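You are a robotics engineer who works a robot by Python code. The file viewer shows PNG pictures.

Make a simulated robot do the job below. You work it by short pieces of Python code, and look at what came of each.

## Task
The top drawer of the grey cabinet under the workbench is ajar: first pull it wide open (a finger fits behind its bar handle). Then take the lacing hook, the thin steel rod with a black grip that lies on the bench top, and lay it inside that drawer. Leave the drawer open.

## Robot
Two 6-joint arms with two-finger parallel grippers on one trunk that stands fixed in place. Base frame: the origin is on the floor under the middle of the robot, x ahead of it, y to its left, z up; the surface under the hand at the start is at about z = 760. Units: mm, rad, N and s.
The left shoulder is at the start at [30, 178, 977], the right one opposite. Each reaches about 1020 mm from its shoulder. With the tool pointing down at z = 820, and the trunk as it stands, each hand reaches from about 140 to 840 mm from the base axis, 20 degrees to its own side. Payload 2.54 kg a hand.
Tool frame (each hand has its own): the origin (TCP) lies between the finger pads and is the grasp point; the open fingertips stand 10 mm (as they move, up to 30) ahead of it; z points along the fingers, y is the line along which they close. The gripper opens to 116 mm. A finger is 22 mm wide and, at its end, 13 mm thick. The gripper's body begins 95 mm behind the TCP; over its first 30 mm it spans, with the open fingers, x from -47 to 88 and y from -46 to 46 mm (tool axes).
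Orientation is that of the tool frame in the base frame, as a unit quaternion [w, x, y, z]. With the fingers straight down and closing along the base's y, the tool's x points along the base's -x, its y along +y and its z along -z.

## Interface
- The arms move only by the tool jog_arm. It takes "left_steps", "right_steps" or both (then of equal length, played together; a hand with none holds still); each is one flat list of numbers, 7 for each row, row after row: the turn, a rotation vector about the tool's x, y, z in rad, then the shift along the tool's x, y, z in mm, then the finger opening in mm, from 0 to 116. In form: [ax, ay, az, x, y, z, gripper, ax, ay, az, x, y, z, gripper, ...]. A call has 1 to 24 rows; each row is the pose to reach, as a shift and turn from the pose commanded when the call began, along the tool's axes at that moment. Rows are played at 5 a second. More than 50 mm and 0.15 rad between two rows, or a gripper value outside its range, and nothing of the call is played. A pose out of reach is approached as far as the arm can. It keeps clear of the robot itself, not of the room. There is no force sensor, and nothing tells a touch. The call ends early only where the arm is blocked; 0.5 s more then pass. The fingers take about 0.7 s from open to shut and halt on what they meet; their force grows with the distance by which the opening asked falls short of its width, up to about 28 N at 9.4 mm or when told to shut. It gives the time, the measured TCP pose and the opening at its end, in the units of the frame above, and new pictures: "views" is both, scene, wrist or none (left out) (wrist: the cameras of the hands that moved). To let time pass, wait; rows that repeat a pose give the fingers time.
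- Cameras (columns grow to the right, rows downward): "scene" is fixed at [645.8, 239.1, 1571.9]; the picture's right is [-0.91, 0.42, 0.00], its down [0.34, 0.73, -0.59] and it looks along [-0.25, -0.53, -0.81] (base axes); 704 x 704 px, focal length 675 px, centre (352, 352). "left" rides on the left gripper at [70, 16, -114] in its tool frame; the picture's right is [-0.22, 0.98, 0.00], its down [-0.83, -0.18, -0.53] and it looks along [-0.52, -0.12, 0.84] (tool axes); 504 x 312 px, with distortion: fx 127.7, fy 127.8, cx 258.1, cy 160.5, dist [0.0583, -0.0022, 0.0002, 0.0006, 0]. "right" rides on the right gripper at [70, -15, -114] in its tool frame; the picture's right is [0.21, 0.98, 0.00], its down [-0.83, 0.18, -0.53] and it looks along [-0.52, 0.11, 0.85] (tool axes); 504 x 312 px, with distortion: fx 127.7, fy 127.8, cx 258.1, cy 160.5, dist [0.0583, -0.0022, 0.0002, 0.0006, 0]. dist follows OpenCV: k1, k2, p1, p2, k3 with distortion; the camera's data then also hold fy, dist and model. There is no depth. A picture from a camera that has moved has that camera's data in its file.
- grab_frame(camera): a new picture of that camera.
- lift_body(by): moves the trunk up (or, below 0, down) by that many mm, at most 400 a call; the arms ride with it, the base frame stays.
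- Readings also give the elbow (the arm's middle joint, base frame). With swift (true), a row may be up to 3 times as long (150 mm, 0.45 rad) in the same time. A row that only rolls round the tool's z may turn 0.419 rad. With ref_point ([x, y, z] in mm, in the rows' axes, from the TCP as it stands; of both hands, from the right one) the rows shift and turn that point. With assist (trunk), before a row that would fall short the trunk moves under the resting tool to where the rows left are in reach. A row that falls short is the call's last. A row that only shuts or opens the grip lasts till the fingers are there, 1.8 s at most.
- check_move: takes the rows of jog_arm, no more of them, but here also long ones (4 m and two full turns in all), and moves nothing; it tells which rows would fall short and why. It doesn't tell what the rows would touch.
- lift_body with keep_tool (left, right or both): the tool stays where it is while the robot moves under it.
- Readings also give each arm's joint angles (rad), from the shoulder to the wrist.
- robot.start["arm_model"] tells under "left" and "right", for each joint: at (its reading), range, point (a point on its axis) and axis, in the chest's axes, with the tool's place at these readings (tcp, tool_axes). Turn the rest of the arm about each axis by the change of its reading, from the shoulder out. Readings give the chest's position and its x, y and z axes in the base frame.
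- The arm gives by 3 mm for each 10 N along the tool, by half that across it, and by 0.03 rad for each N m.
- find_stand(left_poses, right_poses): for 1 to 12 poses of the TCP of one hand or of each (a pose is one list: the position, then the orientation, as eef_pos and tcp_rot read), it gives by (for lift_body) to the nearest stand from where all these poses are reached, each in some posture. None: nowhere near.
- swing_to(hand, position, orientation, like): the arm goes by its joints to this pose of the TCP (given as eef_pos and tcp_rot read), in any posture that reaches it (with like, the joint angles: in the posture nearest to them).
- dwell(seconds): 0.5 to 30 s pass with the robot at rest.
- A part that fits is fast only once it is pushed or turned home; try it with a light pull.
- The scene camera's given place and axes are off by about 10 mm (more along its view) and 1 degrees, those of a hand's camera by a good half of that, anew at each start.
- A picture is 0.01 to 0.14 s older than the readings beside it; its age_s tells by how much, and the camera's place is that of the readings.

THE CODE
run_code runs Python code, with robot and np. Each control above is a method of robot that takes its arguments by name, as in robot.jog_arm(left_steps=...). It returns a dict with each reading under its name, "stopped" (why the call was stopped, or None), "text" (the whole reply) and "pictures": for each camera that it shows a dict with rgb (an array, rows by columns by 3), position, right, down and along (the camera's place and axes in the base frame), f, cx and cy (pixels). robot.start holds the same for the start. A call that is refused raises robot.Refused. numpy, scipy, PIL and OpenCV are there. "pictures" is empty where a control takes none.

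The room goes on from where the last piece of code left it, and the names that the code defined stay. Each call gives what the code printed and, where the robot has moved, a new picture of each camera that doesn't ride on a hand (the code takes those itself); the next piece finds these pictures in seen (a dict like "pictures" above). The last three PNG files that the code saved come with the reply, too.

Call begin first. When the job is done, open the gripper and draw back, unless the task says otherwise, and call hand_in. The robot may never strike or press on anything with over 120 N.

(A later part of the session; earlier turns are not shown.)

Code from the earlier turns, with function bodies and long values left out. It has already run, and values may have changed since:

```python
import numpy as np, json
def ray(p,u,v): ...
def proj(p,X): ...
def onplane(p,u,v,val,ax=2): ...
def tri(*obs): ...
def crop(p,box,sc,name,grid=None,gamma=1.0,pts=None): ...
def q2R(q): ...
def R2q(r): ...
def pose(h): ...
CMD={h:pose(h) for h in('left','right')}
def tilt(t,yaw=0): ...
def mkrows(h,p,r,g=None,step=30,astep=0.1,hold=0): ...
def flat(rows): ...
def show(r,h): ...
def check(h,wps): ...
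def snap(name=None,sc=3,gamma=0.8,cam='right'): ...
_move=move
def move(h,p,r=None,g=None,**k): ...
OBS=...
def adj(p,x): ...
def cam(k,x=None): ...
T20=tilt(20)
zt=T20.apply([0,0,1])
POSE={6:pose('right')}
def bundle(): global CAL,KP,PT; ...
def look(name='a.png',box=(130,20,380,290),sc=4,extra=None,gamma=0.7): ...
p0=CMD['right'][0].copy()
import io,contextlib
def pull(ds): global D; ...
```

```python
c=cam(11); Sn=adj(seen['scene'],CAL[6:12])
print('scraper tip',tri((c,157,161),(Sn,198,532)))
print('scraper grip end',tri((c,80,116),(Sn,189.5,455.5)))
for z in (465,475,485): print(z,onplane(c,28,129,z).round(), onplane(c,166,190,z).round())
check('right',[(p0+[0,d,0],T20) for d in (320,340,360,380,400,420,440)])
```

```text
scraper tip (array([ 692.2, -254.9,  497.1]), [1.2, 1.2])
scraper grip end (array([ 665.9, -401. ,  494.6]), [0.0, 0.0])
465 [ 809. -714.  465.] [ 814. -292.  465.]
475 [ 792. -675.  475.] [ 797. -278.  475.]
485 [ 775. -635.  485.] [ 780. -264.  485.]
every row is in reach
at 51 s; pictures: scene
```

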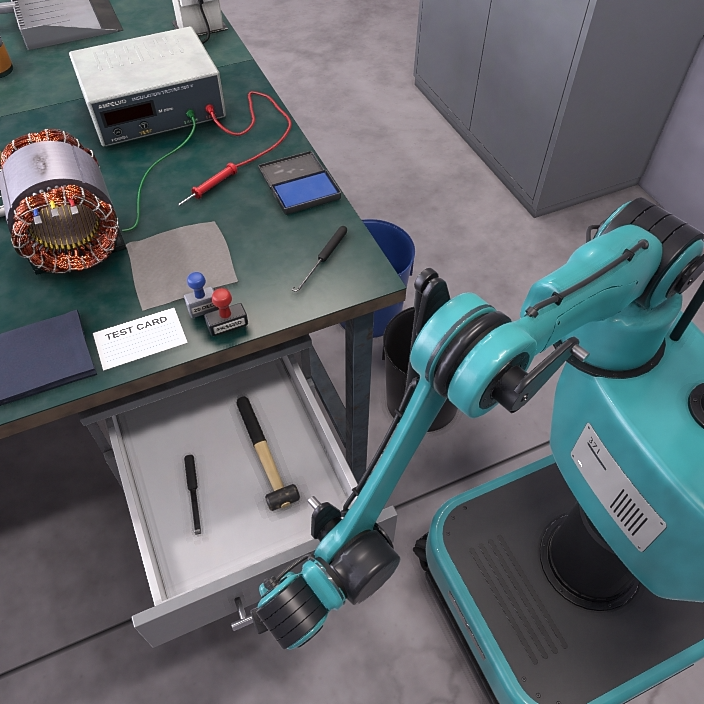

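```python
pull(range(306,385,6))
look('a.png',(0,0,504,312),3)
```

```text
306 [604.1 -78.8 514.3] [-0.5 -1.8 -0.9] [-0.2 -0.2 -0.1] 11.3 None 1.339
312 [603.9 -74.  514.1] [-0.7 -3.  -1.1] [-0.2 -0.2 -0.1] 11.3 None 1.34
318 [604.8 -66.7 514.4] [ 0.2 -1.7 -0.8] [-0.3 -0.2 -0.1] 11.3 None 1.342
324 [605.  -62.  515.8] [ 0.4 -3.   0.6] [-0.2 -0.2 -0.1] 11.3 None 1.346
330 [603.8 -55.6 514. ] [-0.8 -2.6 -1.2] [-0.2 -0.2 -0.1] 11.3 None 1.347
336 [604.3 -48.  514.6] [-0.3 -1.  -0.6] [-0.2 -0.2 -0.1] 11.3 None 1.353
342 [604.5 -42.9 514.9] [-0.1 -1.9 -0.3] [-0.2 -0.1 -0.1] 11.3 None 1.356
348 [603.7 -37.5 515. ] [-0.9 -2.5 -0.2] [-0.2 -0.2 -0.1] 11.3 None 1.358
354 [604.4 -30.5 514.1] [-0.2 -1.5 -1.1] [-0.2 -0.2 -0.1] 11.3 None 1.361
360 [603.7 -26.3 514.5] [-0.9 -3.3 -0.7] [-0.2 -0.2 -0.1] 11.3 None 1.365
366 [604.  -20.2 515.1] [-0.6 -3.2 -0.1] [-0.2 -0.2 -0.1] 11.3 None 1.368
372 [605.  -13.8 515.4] [ 0.4 -2.8  0.2] [-0.2 -0.1 -0.1] 11.3 None 1.372
378 [605.1  -7.7 515.1] [ 0.5 -2.7 -0.1] [-0.2 -0.1 -0.1] 11.3 None 1.375
384 [605.5  -3.2 515.2] [ 0.9 -4.2  0. ] [-0.2 -0.2 -0.1] 11.3 None 1.379
view 12 [533.9  22.1 627.3]
at 62 s; pictures: scene, a.png
```

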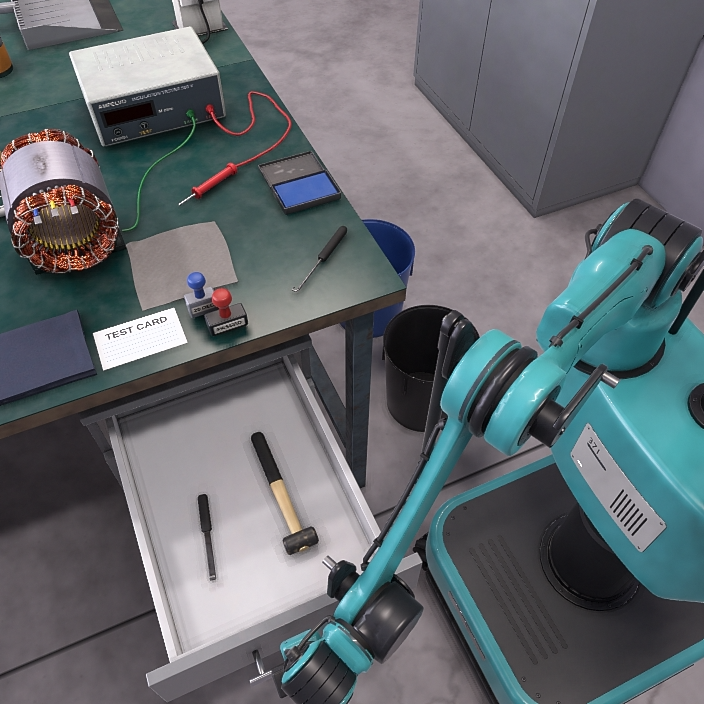

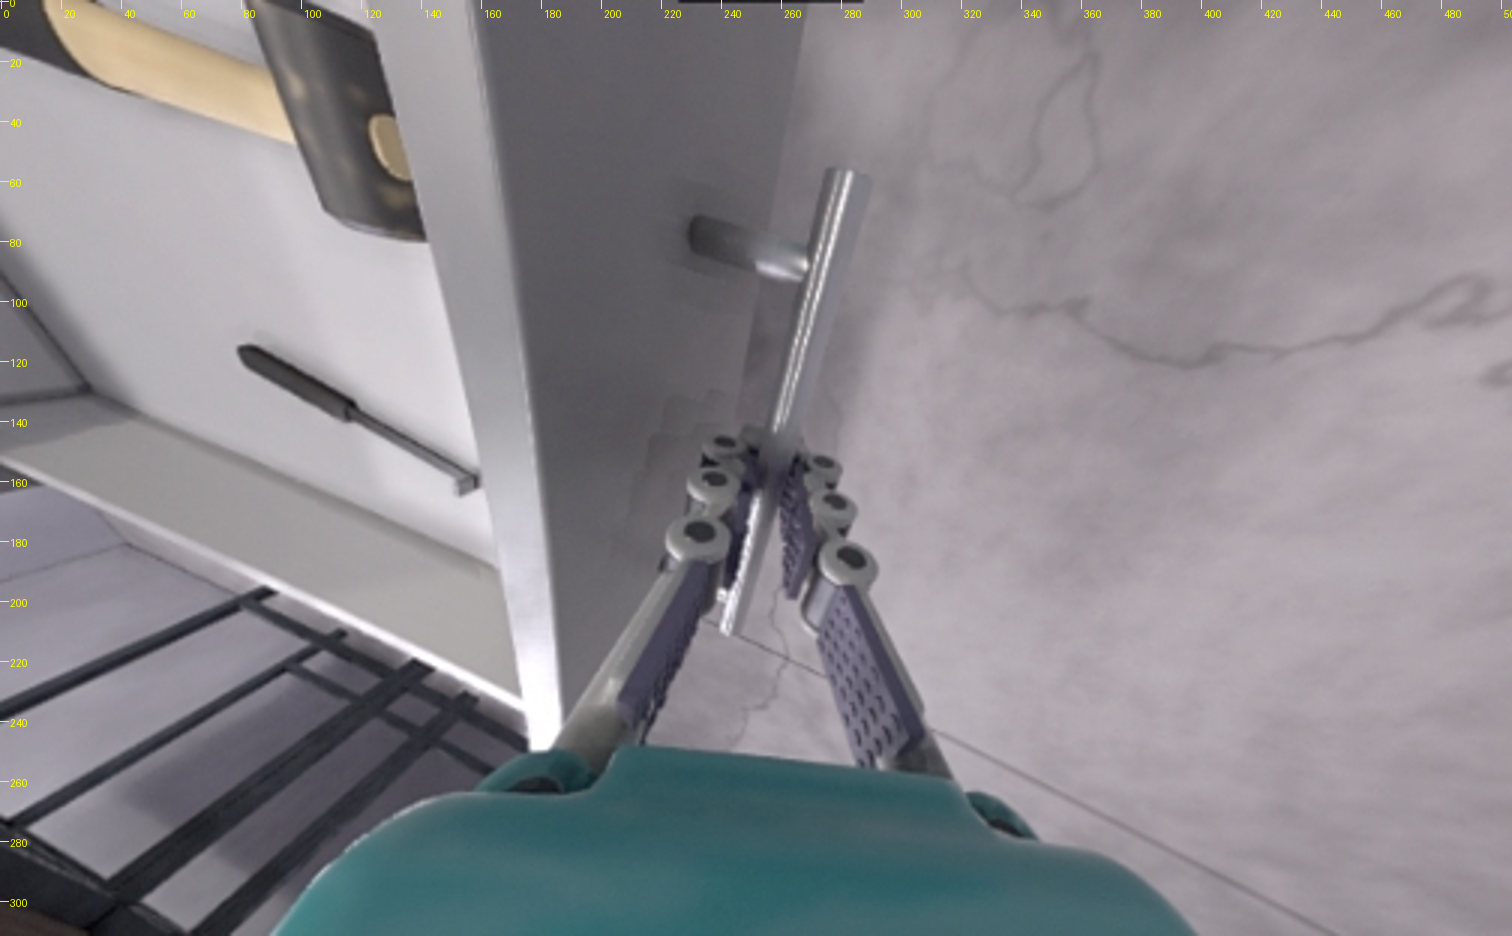

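```python
pull([387,390])
```

```text
387 [603.3   1.7 514.4] [-1.3 -2.3 -0.8] [-0.2 -0.2 -0.1] 11.3 None 1.382
390 [604.2   4.6 516.1] [-0.4 -2.4  0.9] [-0.2 -0.2 -0.1] 11.3 None 1.384
at 63 s; pictures: scene
```

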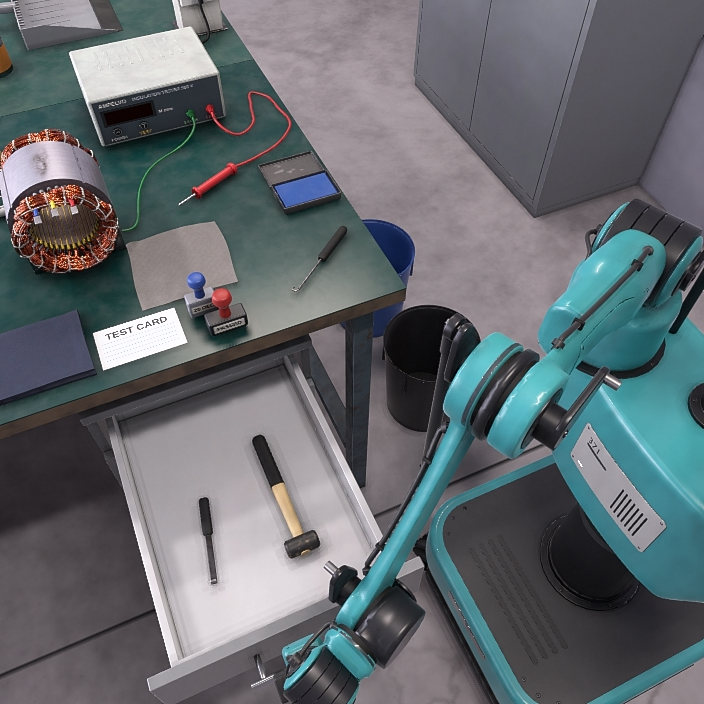

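```python
pull([394,398,402,406])
```

```text
394 [604.3   8.  514.8] [-0.3 -3.  -0.4] [-0.2 -0.2 -0.1] 11.3 None 1.388
398 [604.2  12.2 514.2] [-0.4 -2.8 -1. ] [-0.2 -0.1 -0.1] 11.3 None 1.389
402 [604.2  12.2 514.2] [-0.4 -6.8 -1. ] [-0.2 -0.1 -0.1] 11.3 None 1.393
halt
at 65 s; pictures: scene
```

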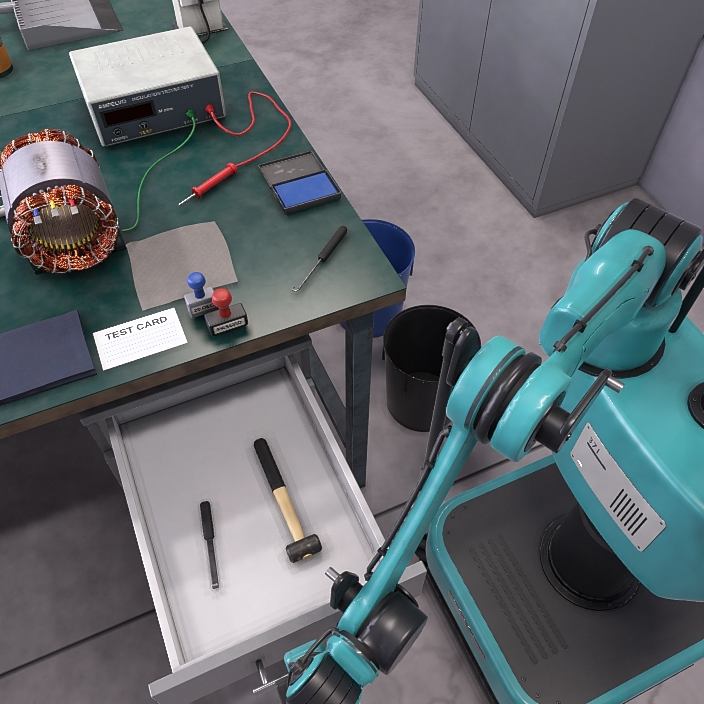

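```python
_move('right',p0+[0,397,0],T20,step=5,hold=1)
_move('right',p0+[0,397,0],T20,g=28,hold=2)
look('a.png',(190,60,330,230),5)
pp=CMD['right'][0]
_move('right',pp-50*zt,T20,step=10,hold=0)
_move('right',pp-100*zt+[0,0,60],T20,step=25,hold=1)
look('b.png',(0,0,504,312),3)
```

```text
t 65.8 stopped None right [604.2, 12.2, 514.2] [0.001, -0.001, 0.985, -0.172] w 11.3 j [-0.445, 1.391, 0.0, 2.539, -0.316, 1.71, 0.422] elb [343.4, -27.1, 1013.8] chest [3.4, 0.9, 953.1]
  err [-0.4 -1.8 -1. ] ang [-0.19 -0.13 -0.09]
t 67.0 stopped None right [603.2, 14.4, 516.4] [0.001, -0.001, 0.985, -0.172] w 28.1 j [-0.449, 1.388, 0.0, 2.536, -0.314, 1.714, 0.426] elb [339.6, -26.4, 1017.8] chest [2.5, 0.8, 952.6]
  err [-1.4  0.4  1.2] ang [-0.19 -0.13 -0.09]
view 13 [532.4  39.6 630.5]
t 68.8 stopped None right [604.1, 31.2, 565.4] [0.001, -0.001, 0.985, -0.172] w 28.1 j [-0.471, 1.279, 0.0, 2.475, -0.311, 1.721, 0.449] elb [332.4, -24.4, 1057.9] chest [2.6, 0.8, 952.6]
  err [-0.5  0.1  3.2] ang [-0.19 -0.13 -0.09]
t 70.3 stopped None right [605.0, 48.6, 669.0] [0.001, 0.0, 0.985, -0.172] w 28.1 j [-0.496, 1.07, 0.0, 2.318, -0.307, 1.728, 0.471] elb [303.2, -31.8, 1124.3] chest [2.3, 0.8, 952.6]
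  err [ 0.4  0.4 -0.2] ang [-0.19 -0.11  0.02]
view 14 [534.2  74.  781.6]
at 70 s; pictures: scene, a.png, b.png
```

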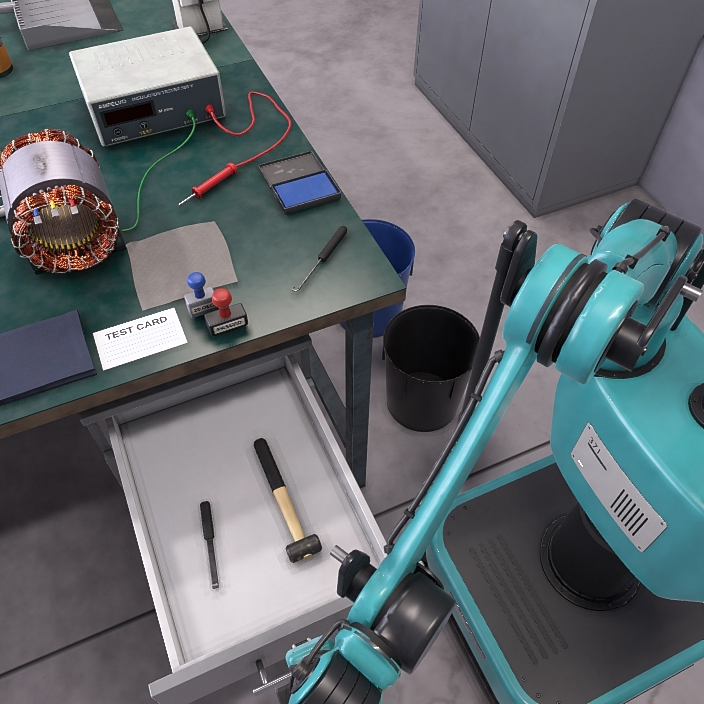

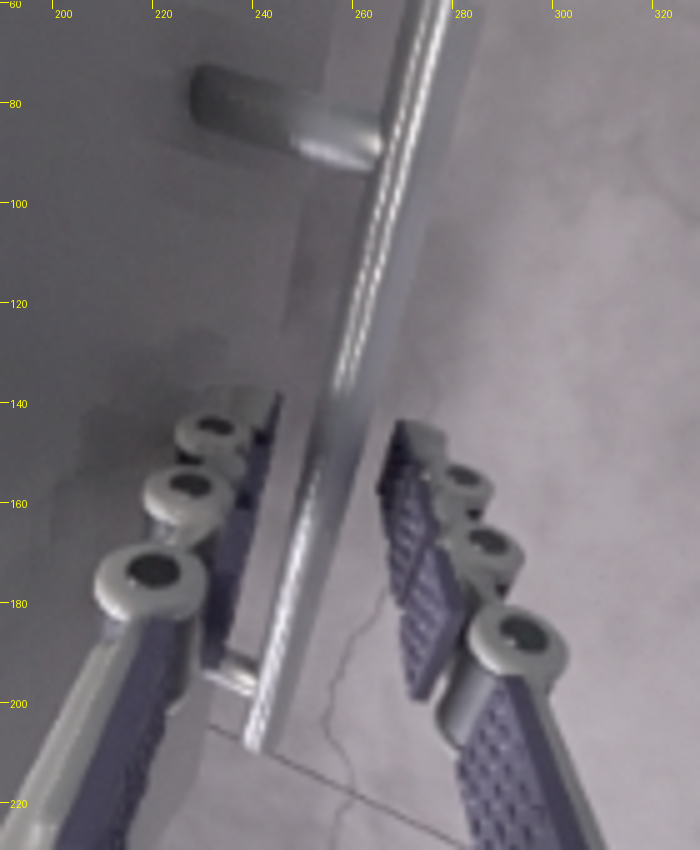

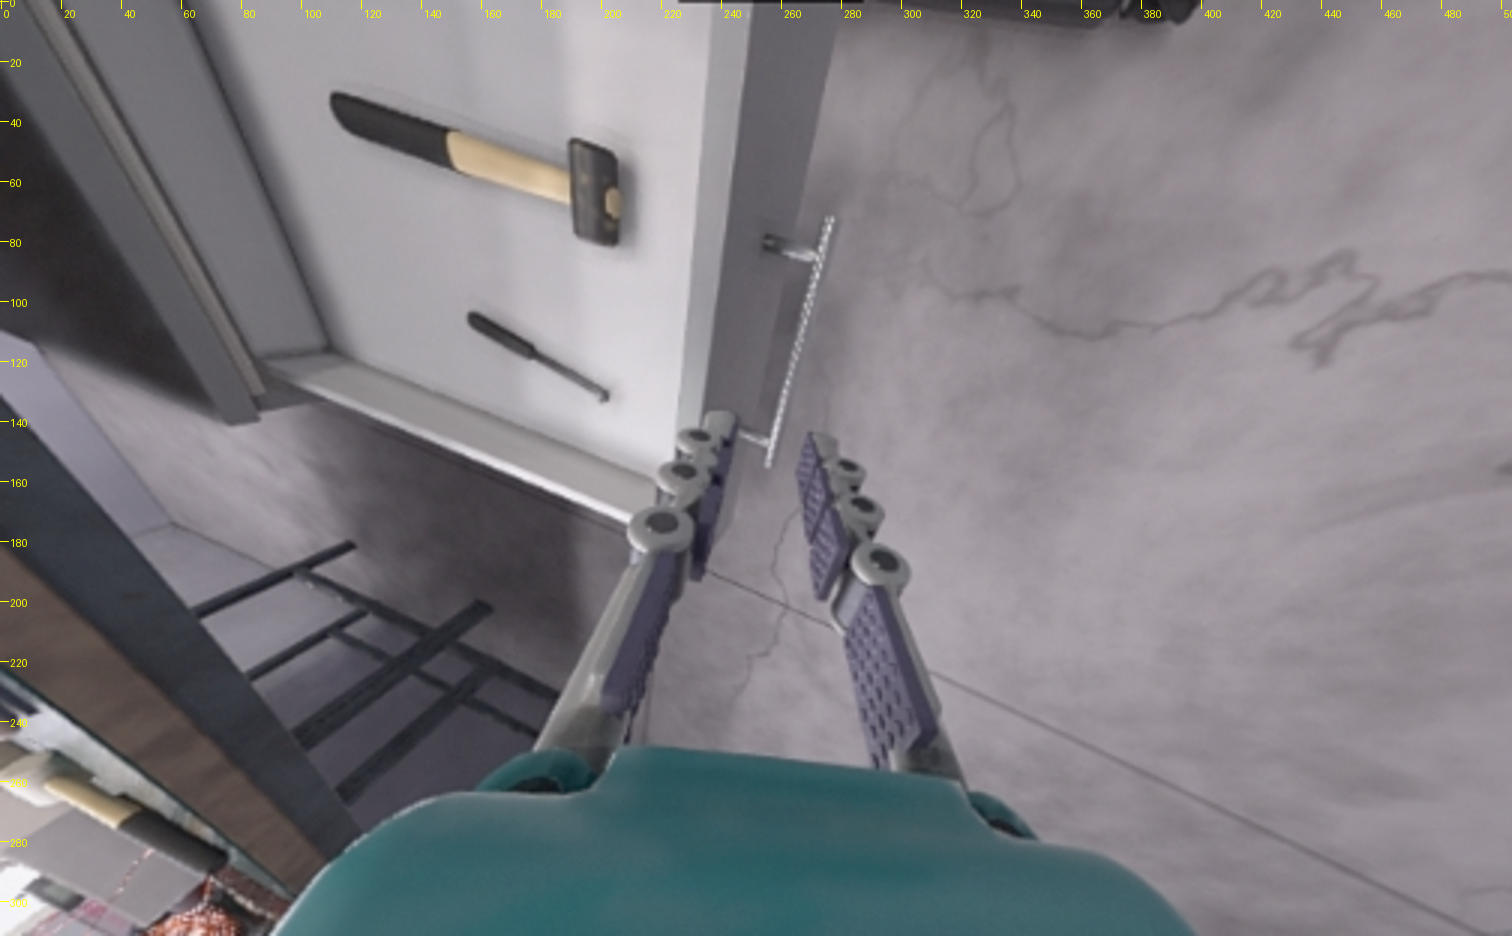

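```python
Sd=seen['scene']
move('right',[590,-150,720],tilt(0),g=44,hold=1); look('a.png',(0,0,504,312),3,gamma=0.9)
move('right',[480,-250,920],tilt(0,15),hold=0)
move('right',[335,-527,880],tilt(0,36),hold=1); look('b.png',(130,20,380,290),4)
```

```text
t 72.6 stopped None right [588.7, -150.6, 720.3] [0.0, -0.002, 1.0, 0.002] w 44.4 j [-0.049, 0.749, 0.0, 2.419, 0.003, 1.567, 0.044] elb [270.2, -164.7, 1214.0] chest [3.2, 0.7, 953.4]
  err [-1.3 -0.6  0.3] ang [-0.23  0.   -0.23]
view 15 [ 518.6 -165.1  835.2]
t 74.9 stopped None right [482.0, -249.0, 923.4] [-0.002, -0.13, 0.991, -0.002] w 44.4 j [0.155, 0.162, 0.0, 1.988, -0.005, 1.573, -0.417] elb [87.5, -186.0, 1303.0] chest [2.8, 0.5, 953.4]
  err [2.  1.  3.4] ang [0.2  0.26 0.05]
t 77.8 stopped None right [333.9, -527.6, 877.5] [0.0, -0.308, 0.951, 0.001] w 44.4 j [0.86, 0.241, 0.0, 2.129, 0.002, 1.571, -1.489] elb [86.1, -244.3, 1296.0] chest [1.4, -0.5, 952.8]
  err [-1.1 -0.6 -2.5] ang [-0.11 -0.04  0.11]
view 16 [ 285.6 -581.   993.1]
at 78 s; pictures: scene, a.png, b.png
```

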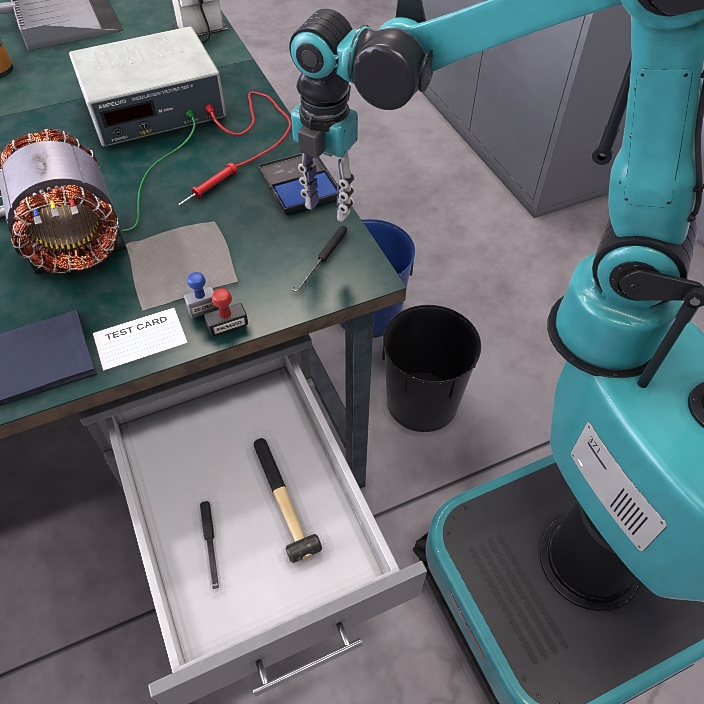

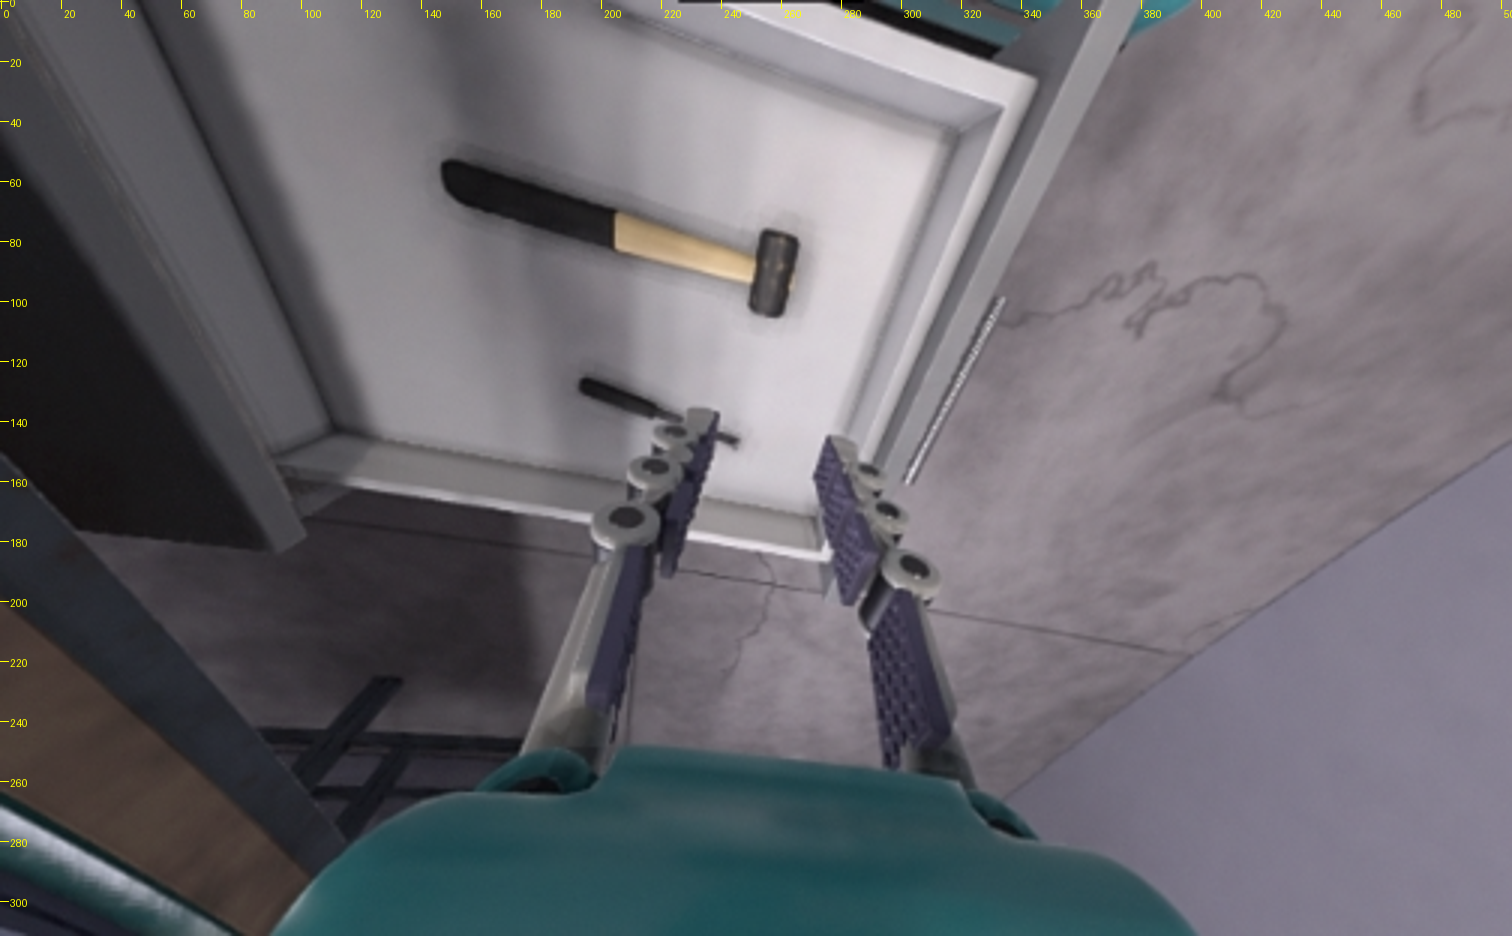

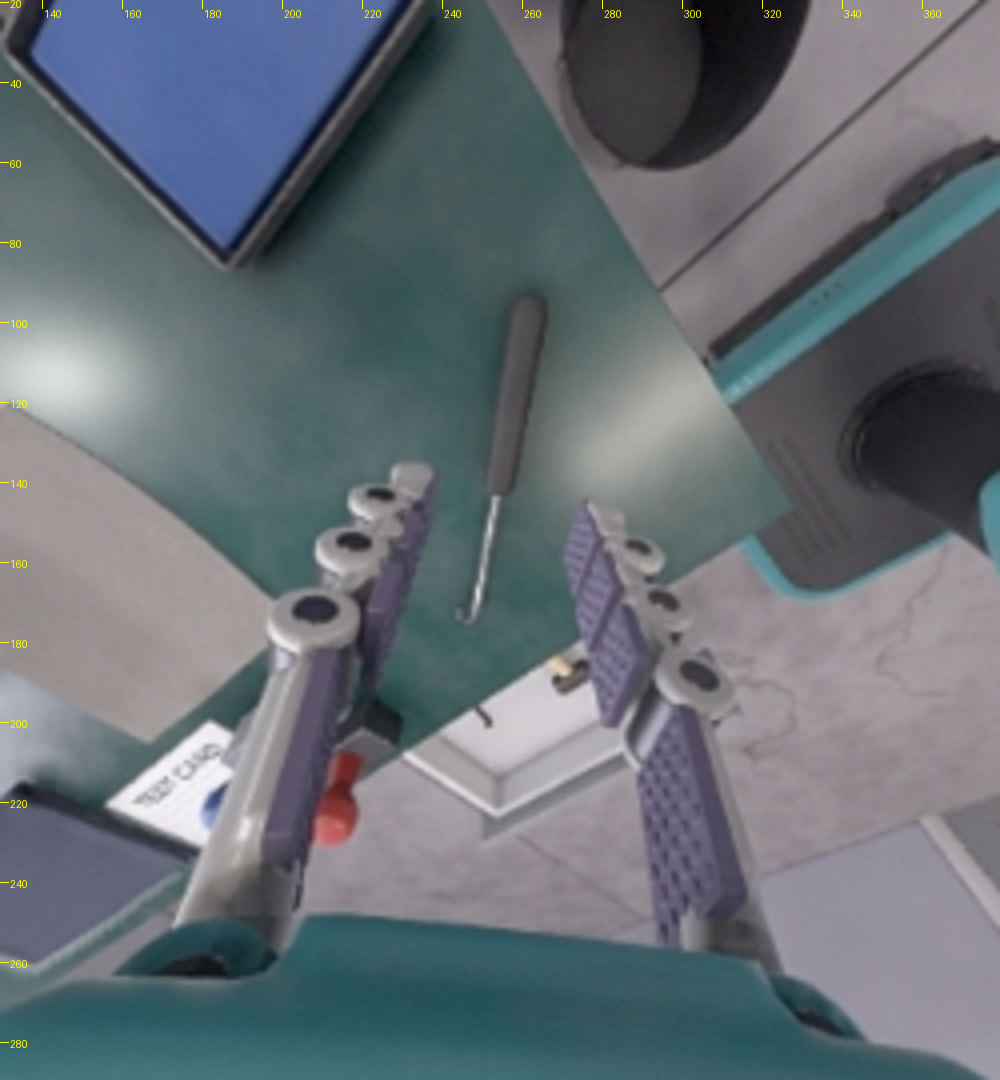

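```python
def toolpt(k,u,v,x=11):
    c=cam(k);pp,rr=POSE[k];o,d=ray(c,u,v);o=rr.inv().apply(o-pp);d=rr.inv().apply(d);return (o+d*(x-o[0])/d[0]).round(1)
print('tips44',toolpt(16,237.5,136.5),toolpt(16,275.7,144.3))
print('tips28',toolpt(13,245.5,138),toolpt(13,269,143.5))
move('right',[335,-527,815],tilt(0,36),hold=1); look('a.png',(170,40,350,230),6)
```

```text
tips44 [ 11.  -24.2  21.1] [11.  21.5 22.2]
tips28 [ 11.  -15.7  21.9] [11.  12.5 20.3]
t 78.9 stopped None right [331.9, -528.5, 815.0] [-0.001, -0.308, 0.951, 0.0] w 44.4 j [0.859, 0.356, 0.0, 2.327, 0.0, 1.571, -1.487] elb [109.0, -272.6, 1286.3] chest [1.4, -0.5, 952.8]
  err [-3.1 -1.5  0. ] ang [-0.04  0.11  0.11]
view 17 [ 286.2 -580.7  930.6]
at 79 s; pictures: scene, a.png
```

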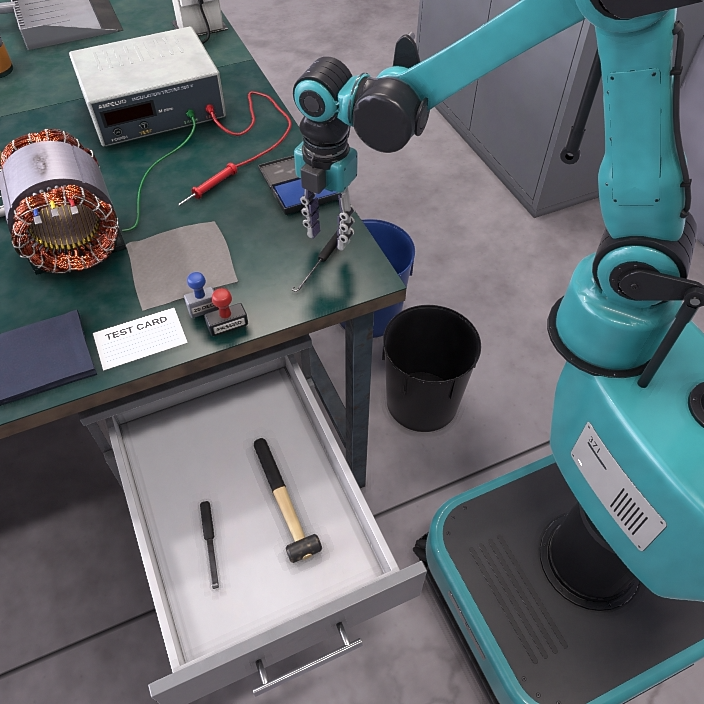

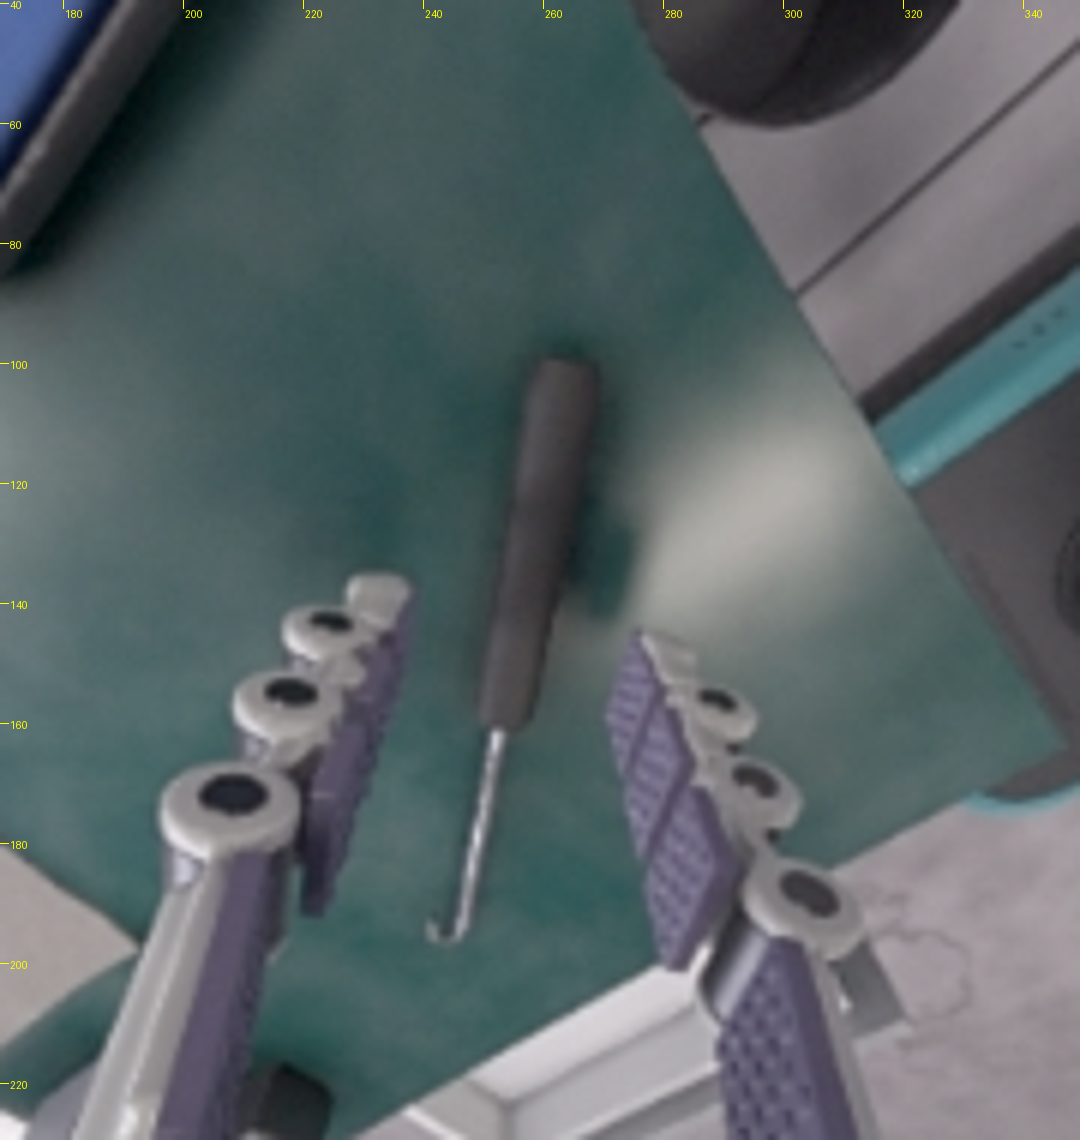

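```python
OBS['tip'].update({16:(246,174.5),17:(243.7,196)})
OBS['gfront'].update({16:(254,143),17:(253,160.5)})
OBS['gend'].update({16:(262,93),17:(263.3,99)})
OBS['bcorner'].update({16:(327.3,147.5),17:(347.7,164)})
OBS['cl3'].update({16:(166.7,205)})
OBS['cl2'].update({17:(193,197)})
OBS['card2'].update({16:(182,199.5)})
OBS['dcorner']={14:(110,116),15:(111.5,143)}
OBS['sgrip']={14:(156,104.5),15:(193,127.5),'S':(205,501)}
OBS['stip']={14:(202,131.5),15:(245.5,146.5),16:(252,200),'S':(215.5,587)}
OBS['hend']={14:(110.5,34),15:(147,57.5),'S':(260,439)}
OBS['hmid']={14:(150,49.5),15:(204.5,76.5),'S':(278,486)}
OBS['dnear']={15:(318,44),'S':(380,570)}
bundle()
```

```text
[-0.33  0.87 -0.39] [-0.7 -1.4 -4.3] [ 0.92 -0.29 -1.04] [ 7.1 -3.8  0.1] rms 0.7318499760632335
e1 [ 516.9 -383.8  514.9] [0.5, 0.2, 0.6, 1.7, 0.6, 0.7]
e2 [ 685.7 -381.9  517.3] [0.4, 0.3, 0.2, 0.5, 0.3, 0.8]
p1 [ 536.4 -420.5  516.6] [0.6, 0.3, 0.1, 1.2, 0.4, 0.8]
p2 [ 663.7 -417.4  520. ] [0.5, 0.2, 0.2, 0.8]
h2a [ 518.3 -441.3  370.1] [0.3, 0.0, 0.3, 0.0]
h2b [ 685.7 -441.8  368.1] [0.4, 0.3, 0.4, 0.2, 0.1]
h3a [ 519.  -443.   160.3] [0.7, 0.3, 0.3, 0.5, 0.7]
h3b [ 685.4 -442.6  159.3] [0.3, 0.3, 0.2, 0.3]
cross [ 1.4029e+03 -3.4790e+02  2.0000e-01] [0.2, 0.6, 0.3, 0.3, 0.3]
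leg [ 3.300e+02 -4.347e+02 -4.000e-01] [0.6, 0.4, 0.5, 0.2, 0.5, 0.3]
card1 [ 606.2 -432.8  761.4] [0.3, 0.2, 0.3, 1.4]
card2 [ 607.3 -508.5  762.2] [0.8, 0.7, 0.4, 0.2]
cl1 [ 491.8 -671.7  764.3] [0.2, 0.1, 0.6]
cl2 [ 499.1 -519.8  763.7] [0.5, 0.3, 0.3, 0.2]
cl3 [ 654.3 -523.5  761.8] [0.8, 0.6, 0.5, 0.9, 0.1]
tip [ 423.3 -461.9  768. ] [0.4, 0.7, 0.6, 0.2, 0.2]
gfront [ 357.3 -508.2  768.7] [0.2, 0.9, 0.2, 0.3]
gend [ 291.7 -562.6  766.8] [1.6, 1.1, 0.6, 0.5]
bcorner [ 253.3 -400.   760.4] [0.6, 1.2, 0.6, 1.3]
ftop [ 808.2 -421.3  572.9] [0.9, 0.3, 0.3, 0.5]
fbot [ 810.2 -421.5  458.9] [0.1, 0.3, 0.5, 0.3]
dcorner [ 765.6 -517.   491.9] [0.6, 0.4]
sgrip [ 663.3 -305.   496.3] [0.6, 1.0, 0.7]
stip [ 689.6 -158.7  495.9] [0.1, 0.1, 0.4, 0.1]
hend [ 539.2 -377.   505.4] [0.4, 1.1, 0.8]
hmid [ 542.  -271.8  509. ] [0.2, 0.4, 2.5]
dnear [446.1 -69.5 525.3] [0.1, 0.5]
[[ 11.8  27.    3.2]
 [ 11.8  27.6 -21.4]
 [ 11.   28.4 -44.4]
 [ 11.1  71.7 -16. ]
 [ 12.6  71.  -42. ]
 [ 13.   71.6 -66.1]]
at 79 s; pictures: none, as the robot has not moved
```

```python
print('tips116',toolpt(16,203,137.3),toolpt(16,307.5,158))
print('tips44',toolpt(16,237.5,136.5),toolpt(16,275.7,144.3))
print('tips28',toolpt(13,245.5,138),toolpt(13,269,143.5))
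c=cam(17)
a=onplane(c,263.3,99.5,768);b=onplane(c,253,160,768);t=onplane(c,246,194,766)
print(a,b,t,np.degrees(np.arctan2(*(b-a)[[1,0]])),np.degrees(np.arctan2(*(t-a)[[1,0]])))
print('dia',np.linalg.norm(onplane(c,254.5,125,768)-onplane(c,266,127,768)))
```

```text
tips116 [ 11.  -58.4   6.4] [11.  58.6  8.5]
tips44 [ 11.  -25.6  27.3] [11.  22.7 28.6]
tips28 [ 11.  -16.6  28.2] [11.  13.2 26.6]
[ 292.42696757 -562.57774838  768.        ] [ 357.52786143 -508.63529775  768.        ] [ 418.20378092 -460.96060274  766.        ] 39.645067304919046 38.935311867949395
dia 15.293439798817268
at 79 s; pictures: none, as the robot has not moved
```

```python
YAW=39.3; TG=tilt(0,YAW); ux=np.array([np.cos(np.radians(YAW)),np.sin(np.radians(YAW)),0])
G=a+60*ux; print(G)
move('right',[G[0],G[1],803],TG,g=36,step=6,hold=1)
move('right',[G[0],G[1],793.5],TG,step=4,hold=1)
look('a.png',(170,40,350,230),6,[a,b,G])
pp,rr=pose('right'); print('grip in tool',rr.inv().apply(G-pp).round(1))
```

```text
[ 338.85738016 -524.57489603  768.        ]
t 80.2 stopped None right [342.5, -524.3, 803.5] [0.001, -0.339, 0.941, -0.002] w 36.4 j [0.838, 0.386, 0.0, 2.358, 0.002, 1.566, -1.527] elb [116.6, -275.5, 1281.8] chest [1.5, -0.6, 952.8]
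  err [3.6 0.3 0.5] ang [ 0.25 -0.03 -0.32]
t 81.4 stopped None right [338.4, -524.9, 793.1] [0.001, -0.337, 0.942, -0.002] w 36.4 j [0.846, 0.403, 0.0, 2.393, 0.002, 1.566, -1.536] elb [121.7, -282.6, 1281.4] chest [1.5, -0.6, 952.8]
  err [-0.5 -0.3 -0.4] ang [ 0.25 -0.03 -0.07]
view 18 [ 293.1 -580.9  907.9]
grip in tool [-0.5  0.1 25.1]
at 81 s; pictures: scene, a.png
```

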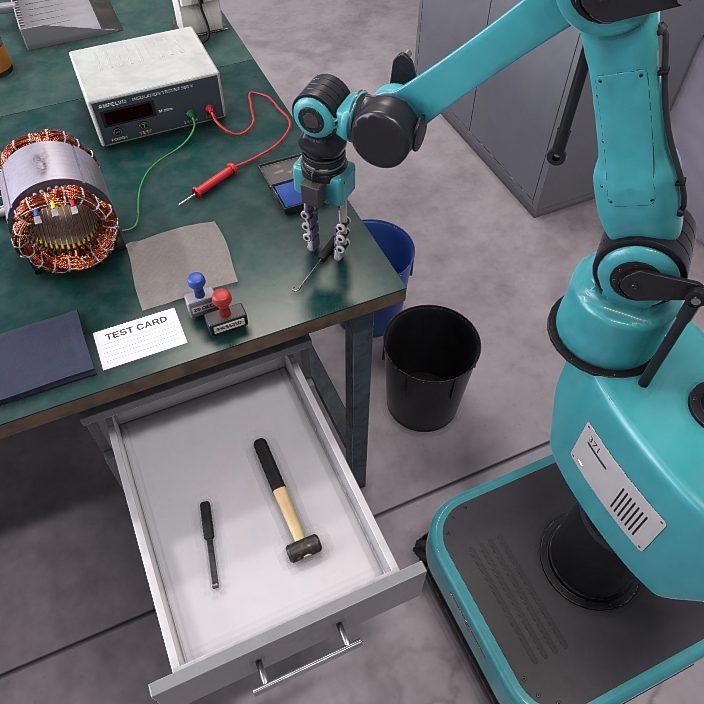

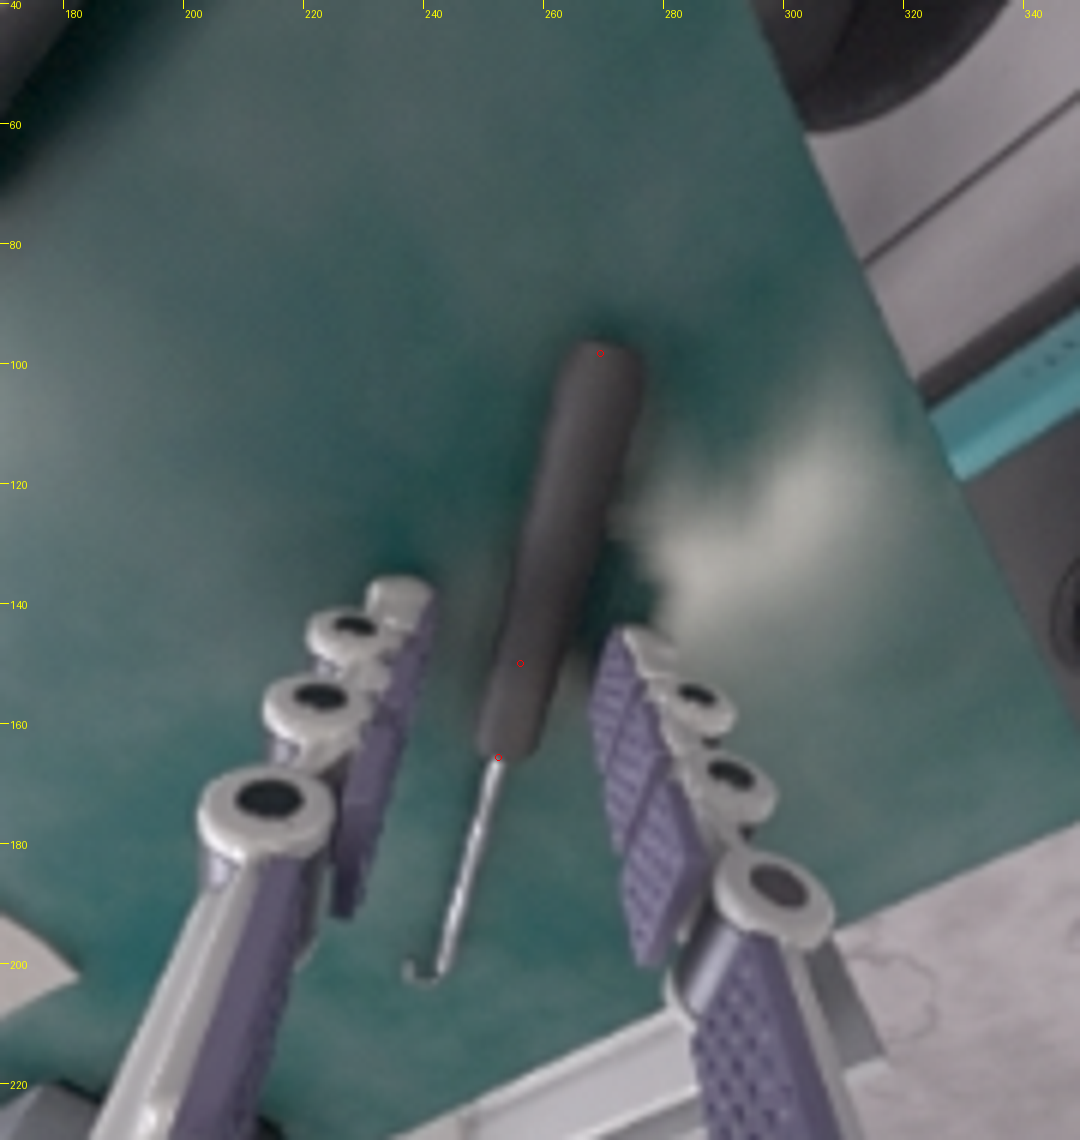

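```python
move('right',[G[0],G[1],791.5],TG,g=22,step=4,hold=2)
_move('right',CMD['right'][0],TG,g=0,hold=2)
look('a.png',(170,40,350,230),5,[a,b,G]); ZG=pose('right')[0][2]
_move('right',CMD['right'][0]+[0,0,25],TG,step=6,hold=1)
look('b.png',(170,40,350,230),5)
```

```text
t 82.0 stopped None right [337.8, -523.2, 791.3] [0.001, -0.337, 0.942, 0.006] w 22.5 j [0.848, 0.412, 0.0, 2.395, 0.005, 1.58, -1.536] elb [123.1, -282.6, 1278.4] chest [1.5, -0.6, 952.8]
  err [-1.1  1.4 -0.2] ang [-0.61 -0.34 -0.07]
t 83.2 stopped None right [337.6, -523.2, 791.7] [0.0, -0.333, 0.943, 0.006] w 15.8 j [0.848, 0.412, 0.0, 2.393, 0.005, 1.58, -1.527] elb [126.1, -285.3, 1282.2] chest [1.4, -0.5, 952.8]
  err [-1.3  1.4  0.2] ang [-0.65 -0.23  0.4 ]
view 19 [ 292.6 -580.5  906.4]
t 84.6 stopped None right [336.4, -523.9, 816.0] [0.001, -0.333, 0.943, 0.006] w 15.8 j [0.85, 0.36, 0.0, 2.318, 0.005, 1.58, -1.529] elb [111.3, -275.4, 1283.4] chest [1.4, -0.5, 952.8]
  err [-2.5  0.7 -0.5] ang [-0.61 -0.34  0.4 ]
view 20 [ 294.6 -581.4  930.6]
at 85 s; pictures: scene, a.png, b.png
```

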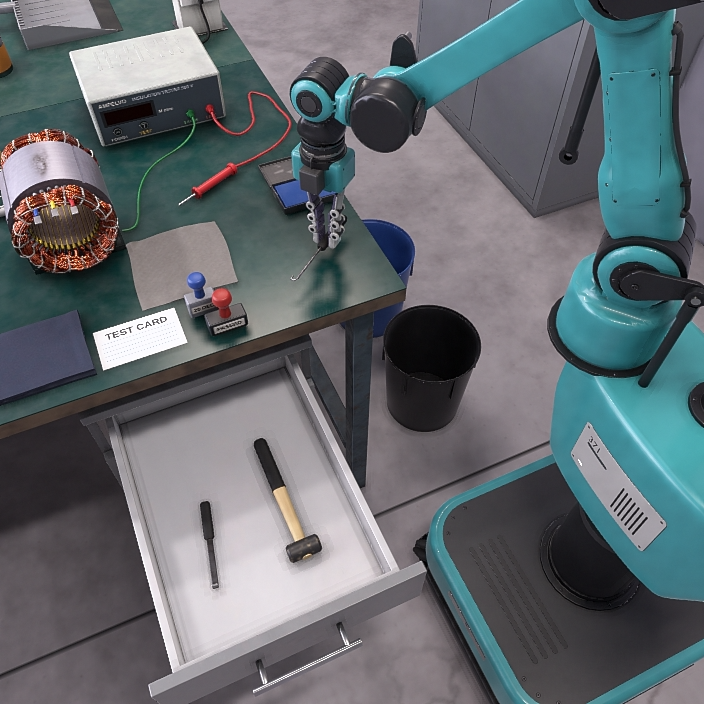

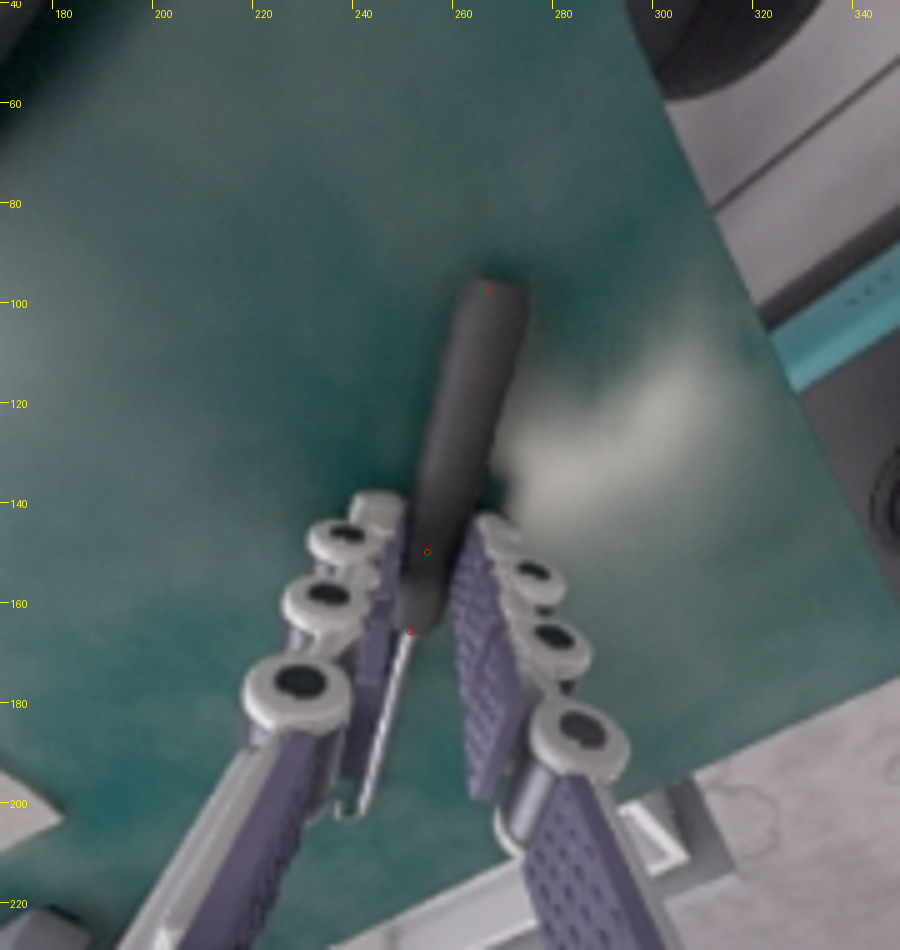

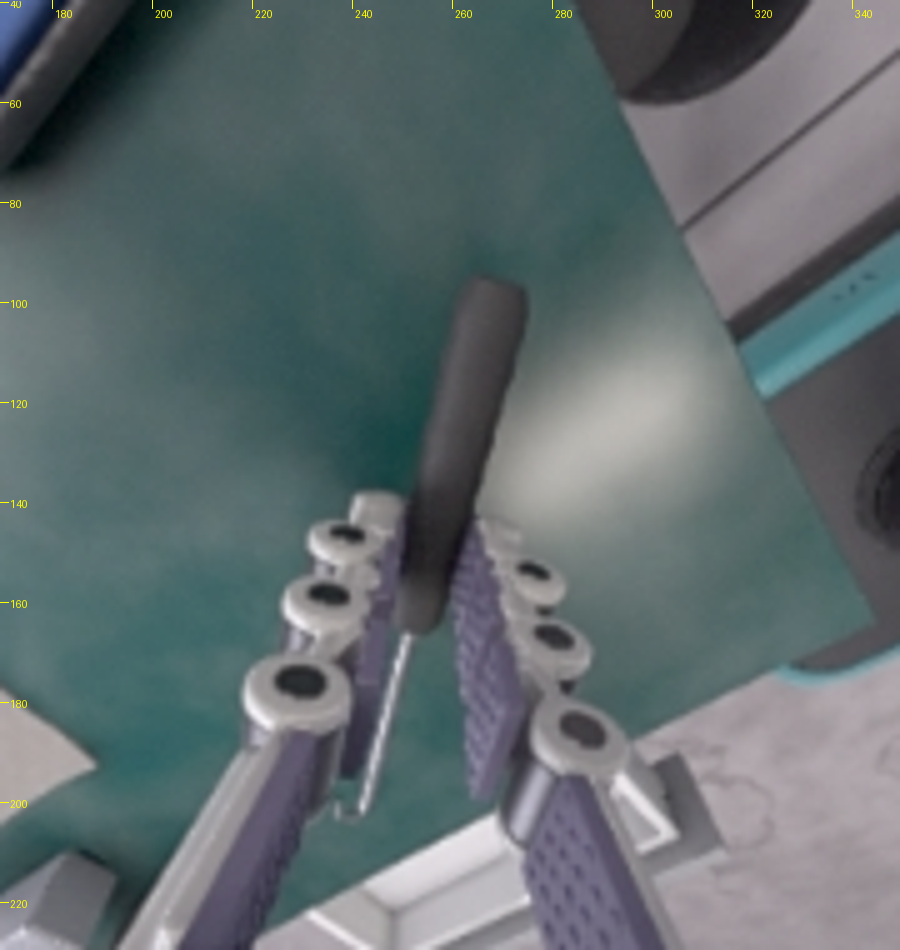

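```python
T90=tilt(0,90)
check('right',[([340,-520,900],TG),([480,-270,900],tilt(0,65)),([612,-245,760],T90),([612,-245,520],T90)])
move('right',[338,-522,900],TG,step=20)
move('right',[480,-270,900],tilt(0,65),step=22,astep=0.06)
move('right',[612,-240,740],T90,step=20,astep=0.06,hold=1)
look('a.png',(0,0,504,312),3,gamma=0.9)
move('right',[612,-240,600],T90,step=16,hold=1)
look('b.png',(0,0,504,312),3,gamma=0.9)
```

```text
every row is in reach
t 86.1 stopped None right [340.7, -519.4, 901.9] [0.0, -0.337, 0.942, 0.0] w 15.8 j [0.836, 0.204, 0.0, 2.053, 0.0, 1.569, -1.525] elb [80.1, -232.0, 1301.2] chest [1.3, -0.3, 952.8]
  err [2.7 2.6 1.9] ang [ 0.    0.   -0.07]
t 89.1 stopped None right [477.9, -271.9, 897.4] [0.0, -0.54, 0.842, -0.004] w 15.8 j [0.204, 0.192, 0.0, 2.068, -0.005, 1.564, -1.344] elb [96.8, -193.2, 1301.2] chest [2.4, -0.2, 954.3]
  err [-2.1 -1.9 -2.6] ang [ 0.39  0.25 -0.35]
t 92.1 stopped None right [613.6, -238.7, 740.1] [-0.001, -0.705, 0.709, 0.003] w 15.8 j [0.106, 0.764, 0.0, 2.318, 0.002, 1.573, -1.67] elb [270.6, -206.7, 1210.8] chest [3.0, 0.6, 953.6]
  err [1.6 1.3 0.1] ang [-0.32 -0.16  0.32]
view 21 [ 627.8 -309.6  855.3]
t 94.4 stopped None right [612.2, -240.8, 600.7] [0.0, 0.708, -0.706, 0.002] w 15.8 j [0.108, 1.066, 0.0, 2.587, -0.002, 1.566, -1.681] elb [339.9, -210.8, 1127.1] chest [3.2, 0.6, 953.6]
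  err [ 0.2 -0.8  0.7] ang [ 0.16  0.16 -0.16]
view 22 [ 627.3 -310.   715.3]
at 94 s; pictures: scene, a.png, b.png
```

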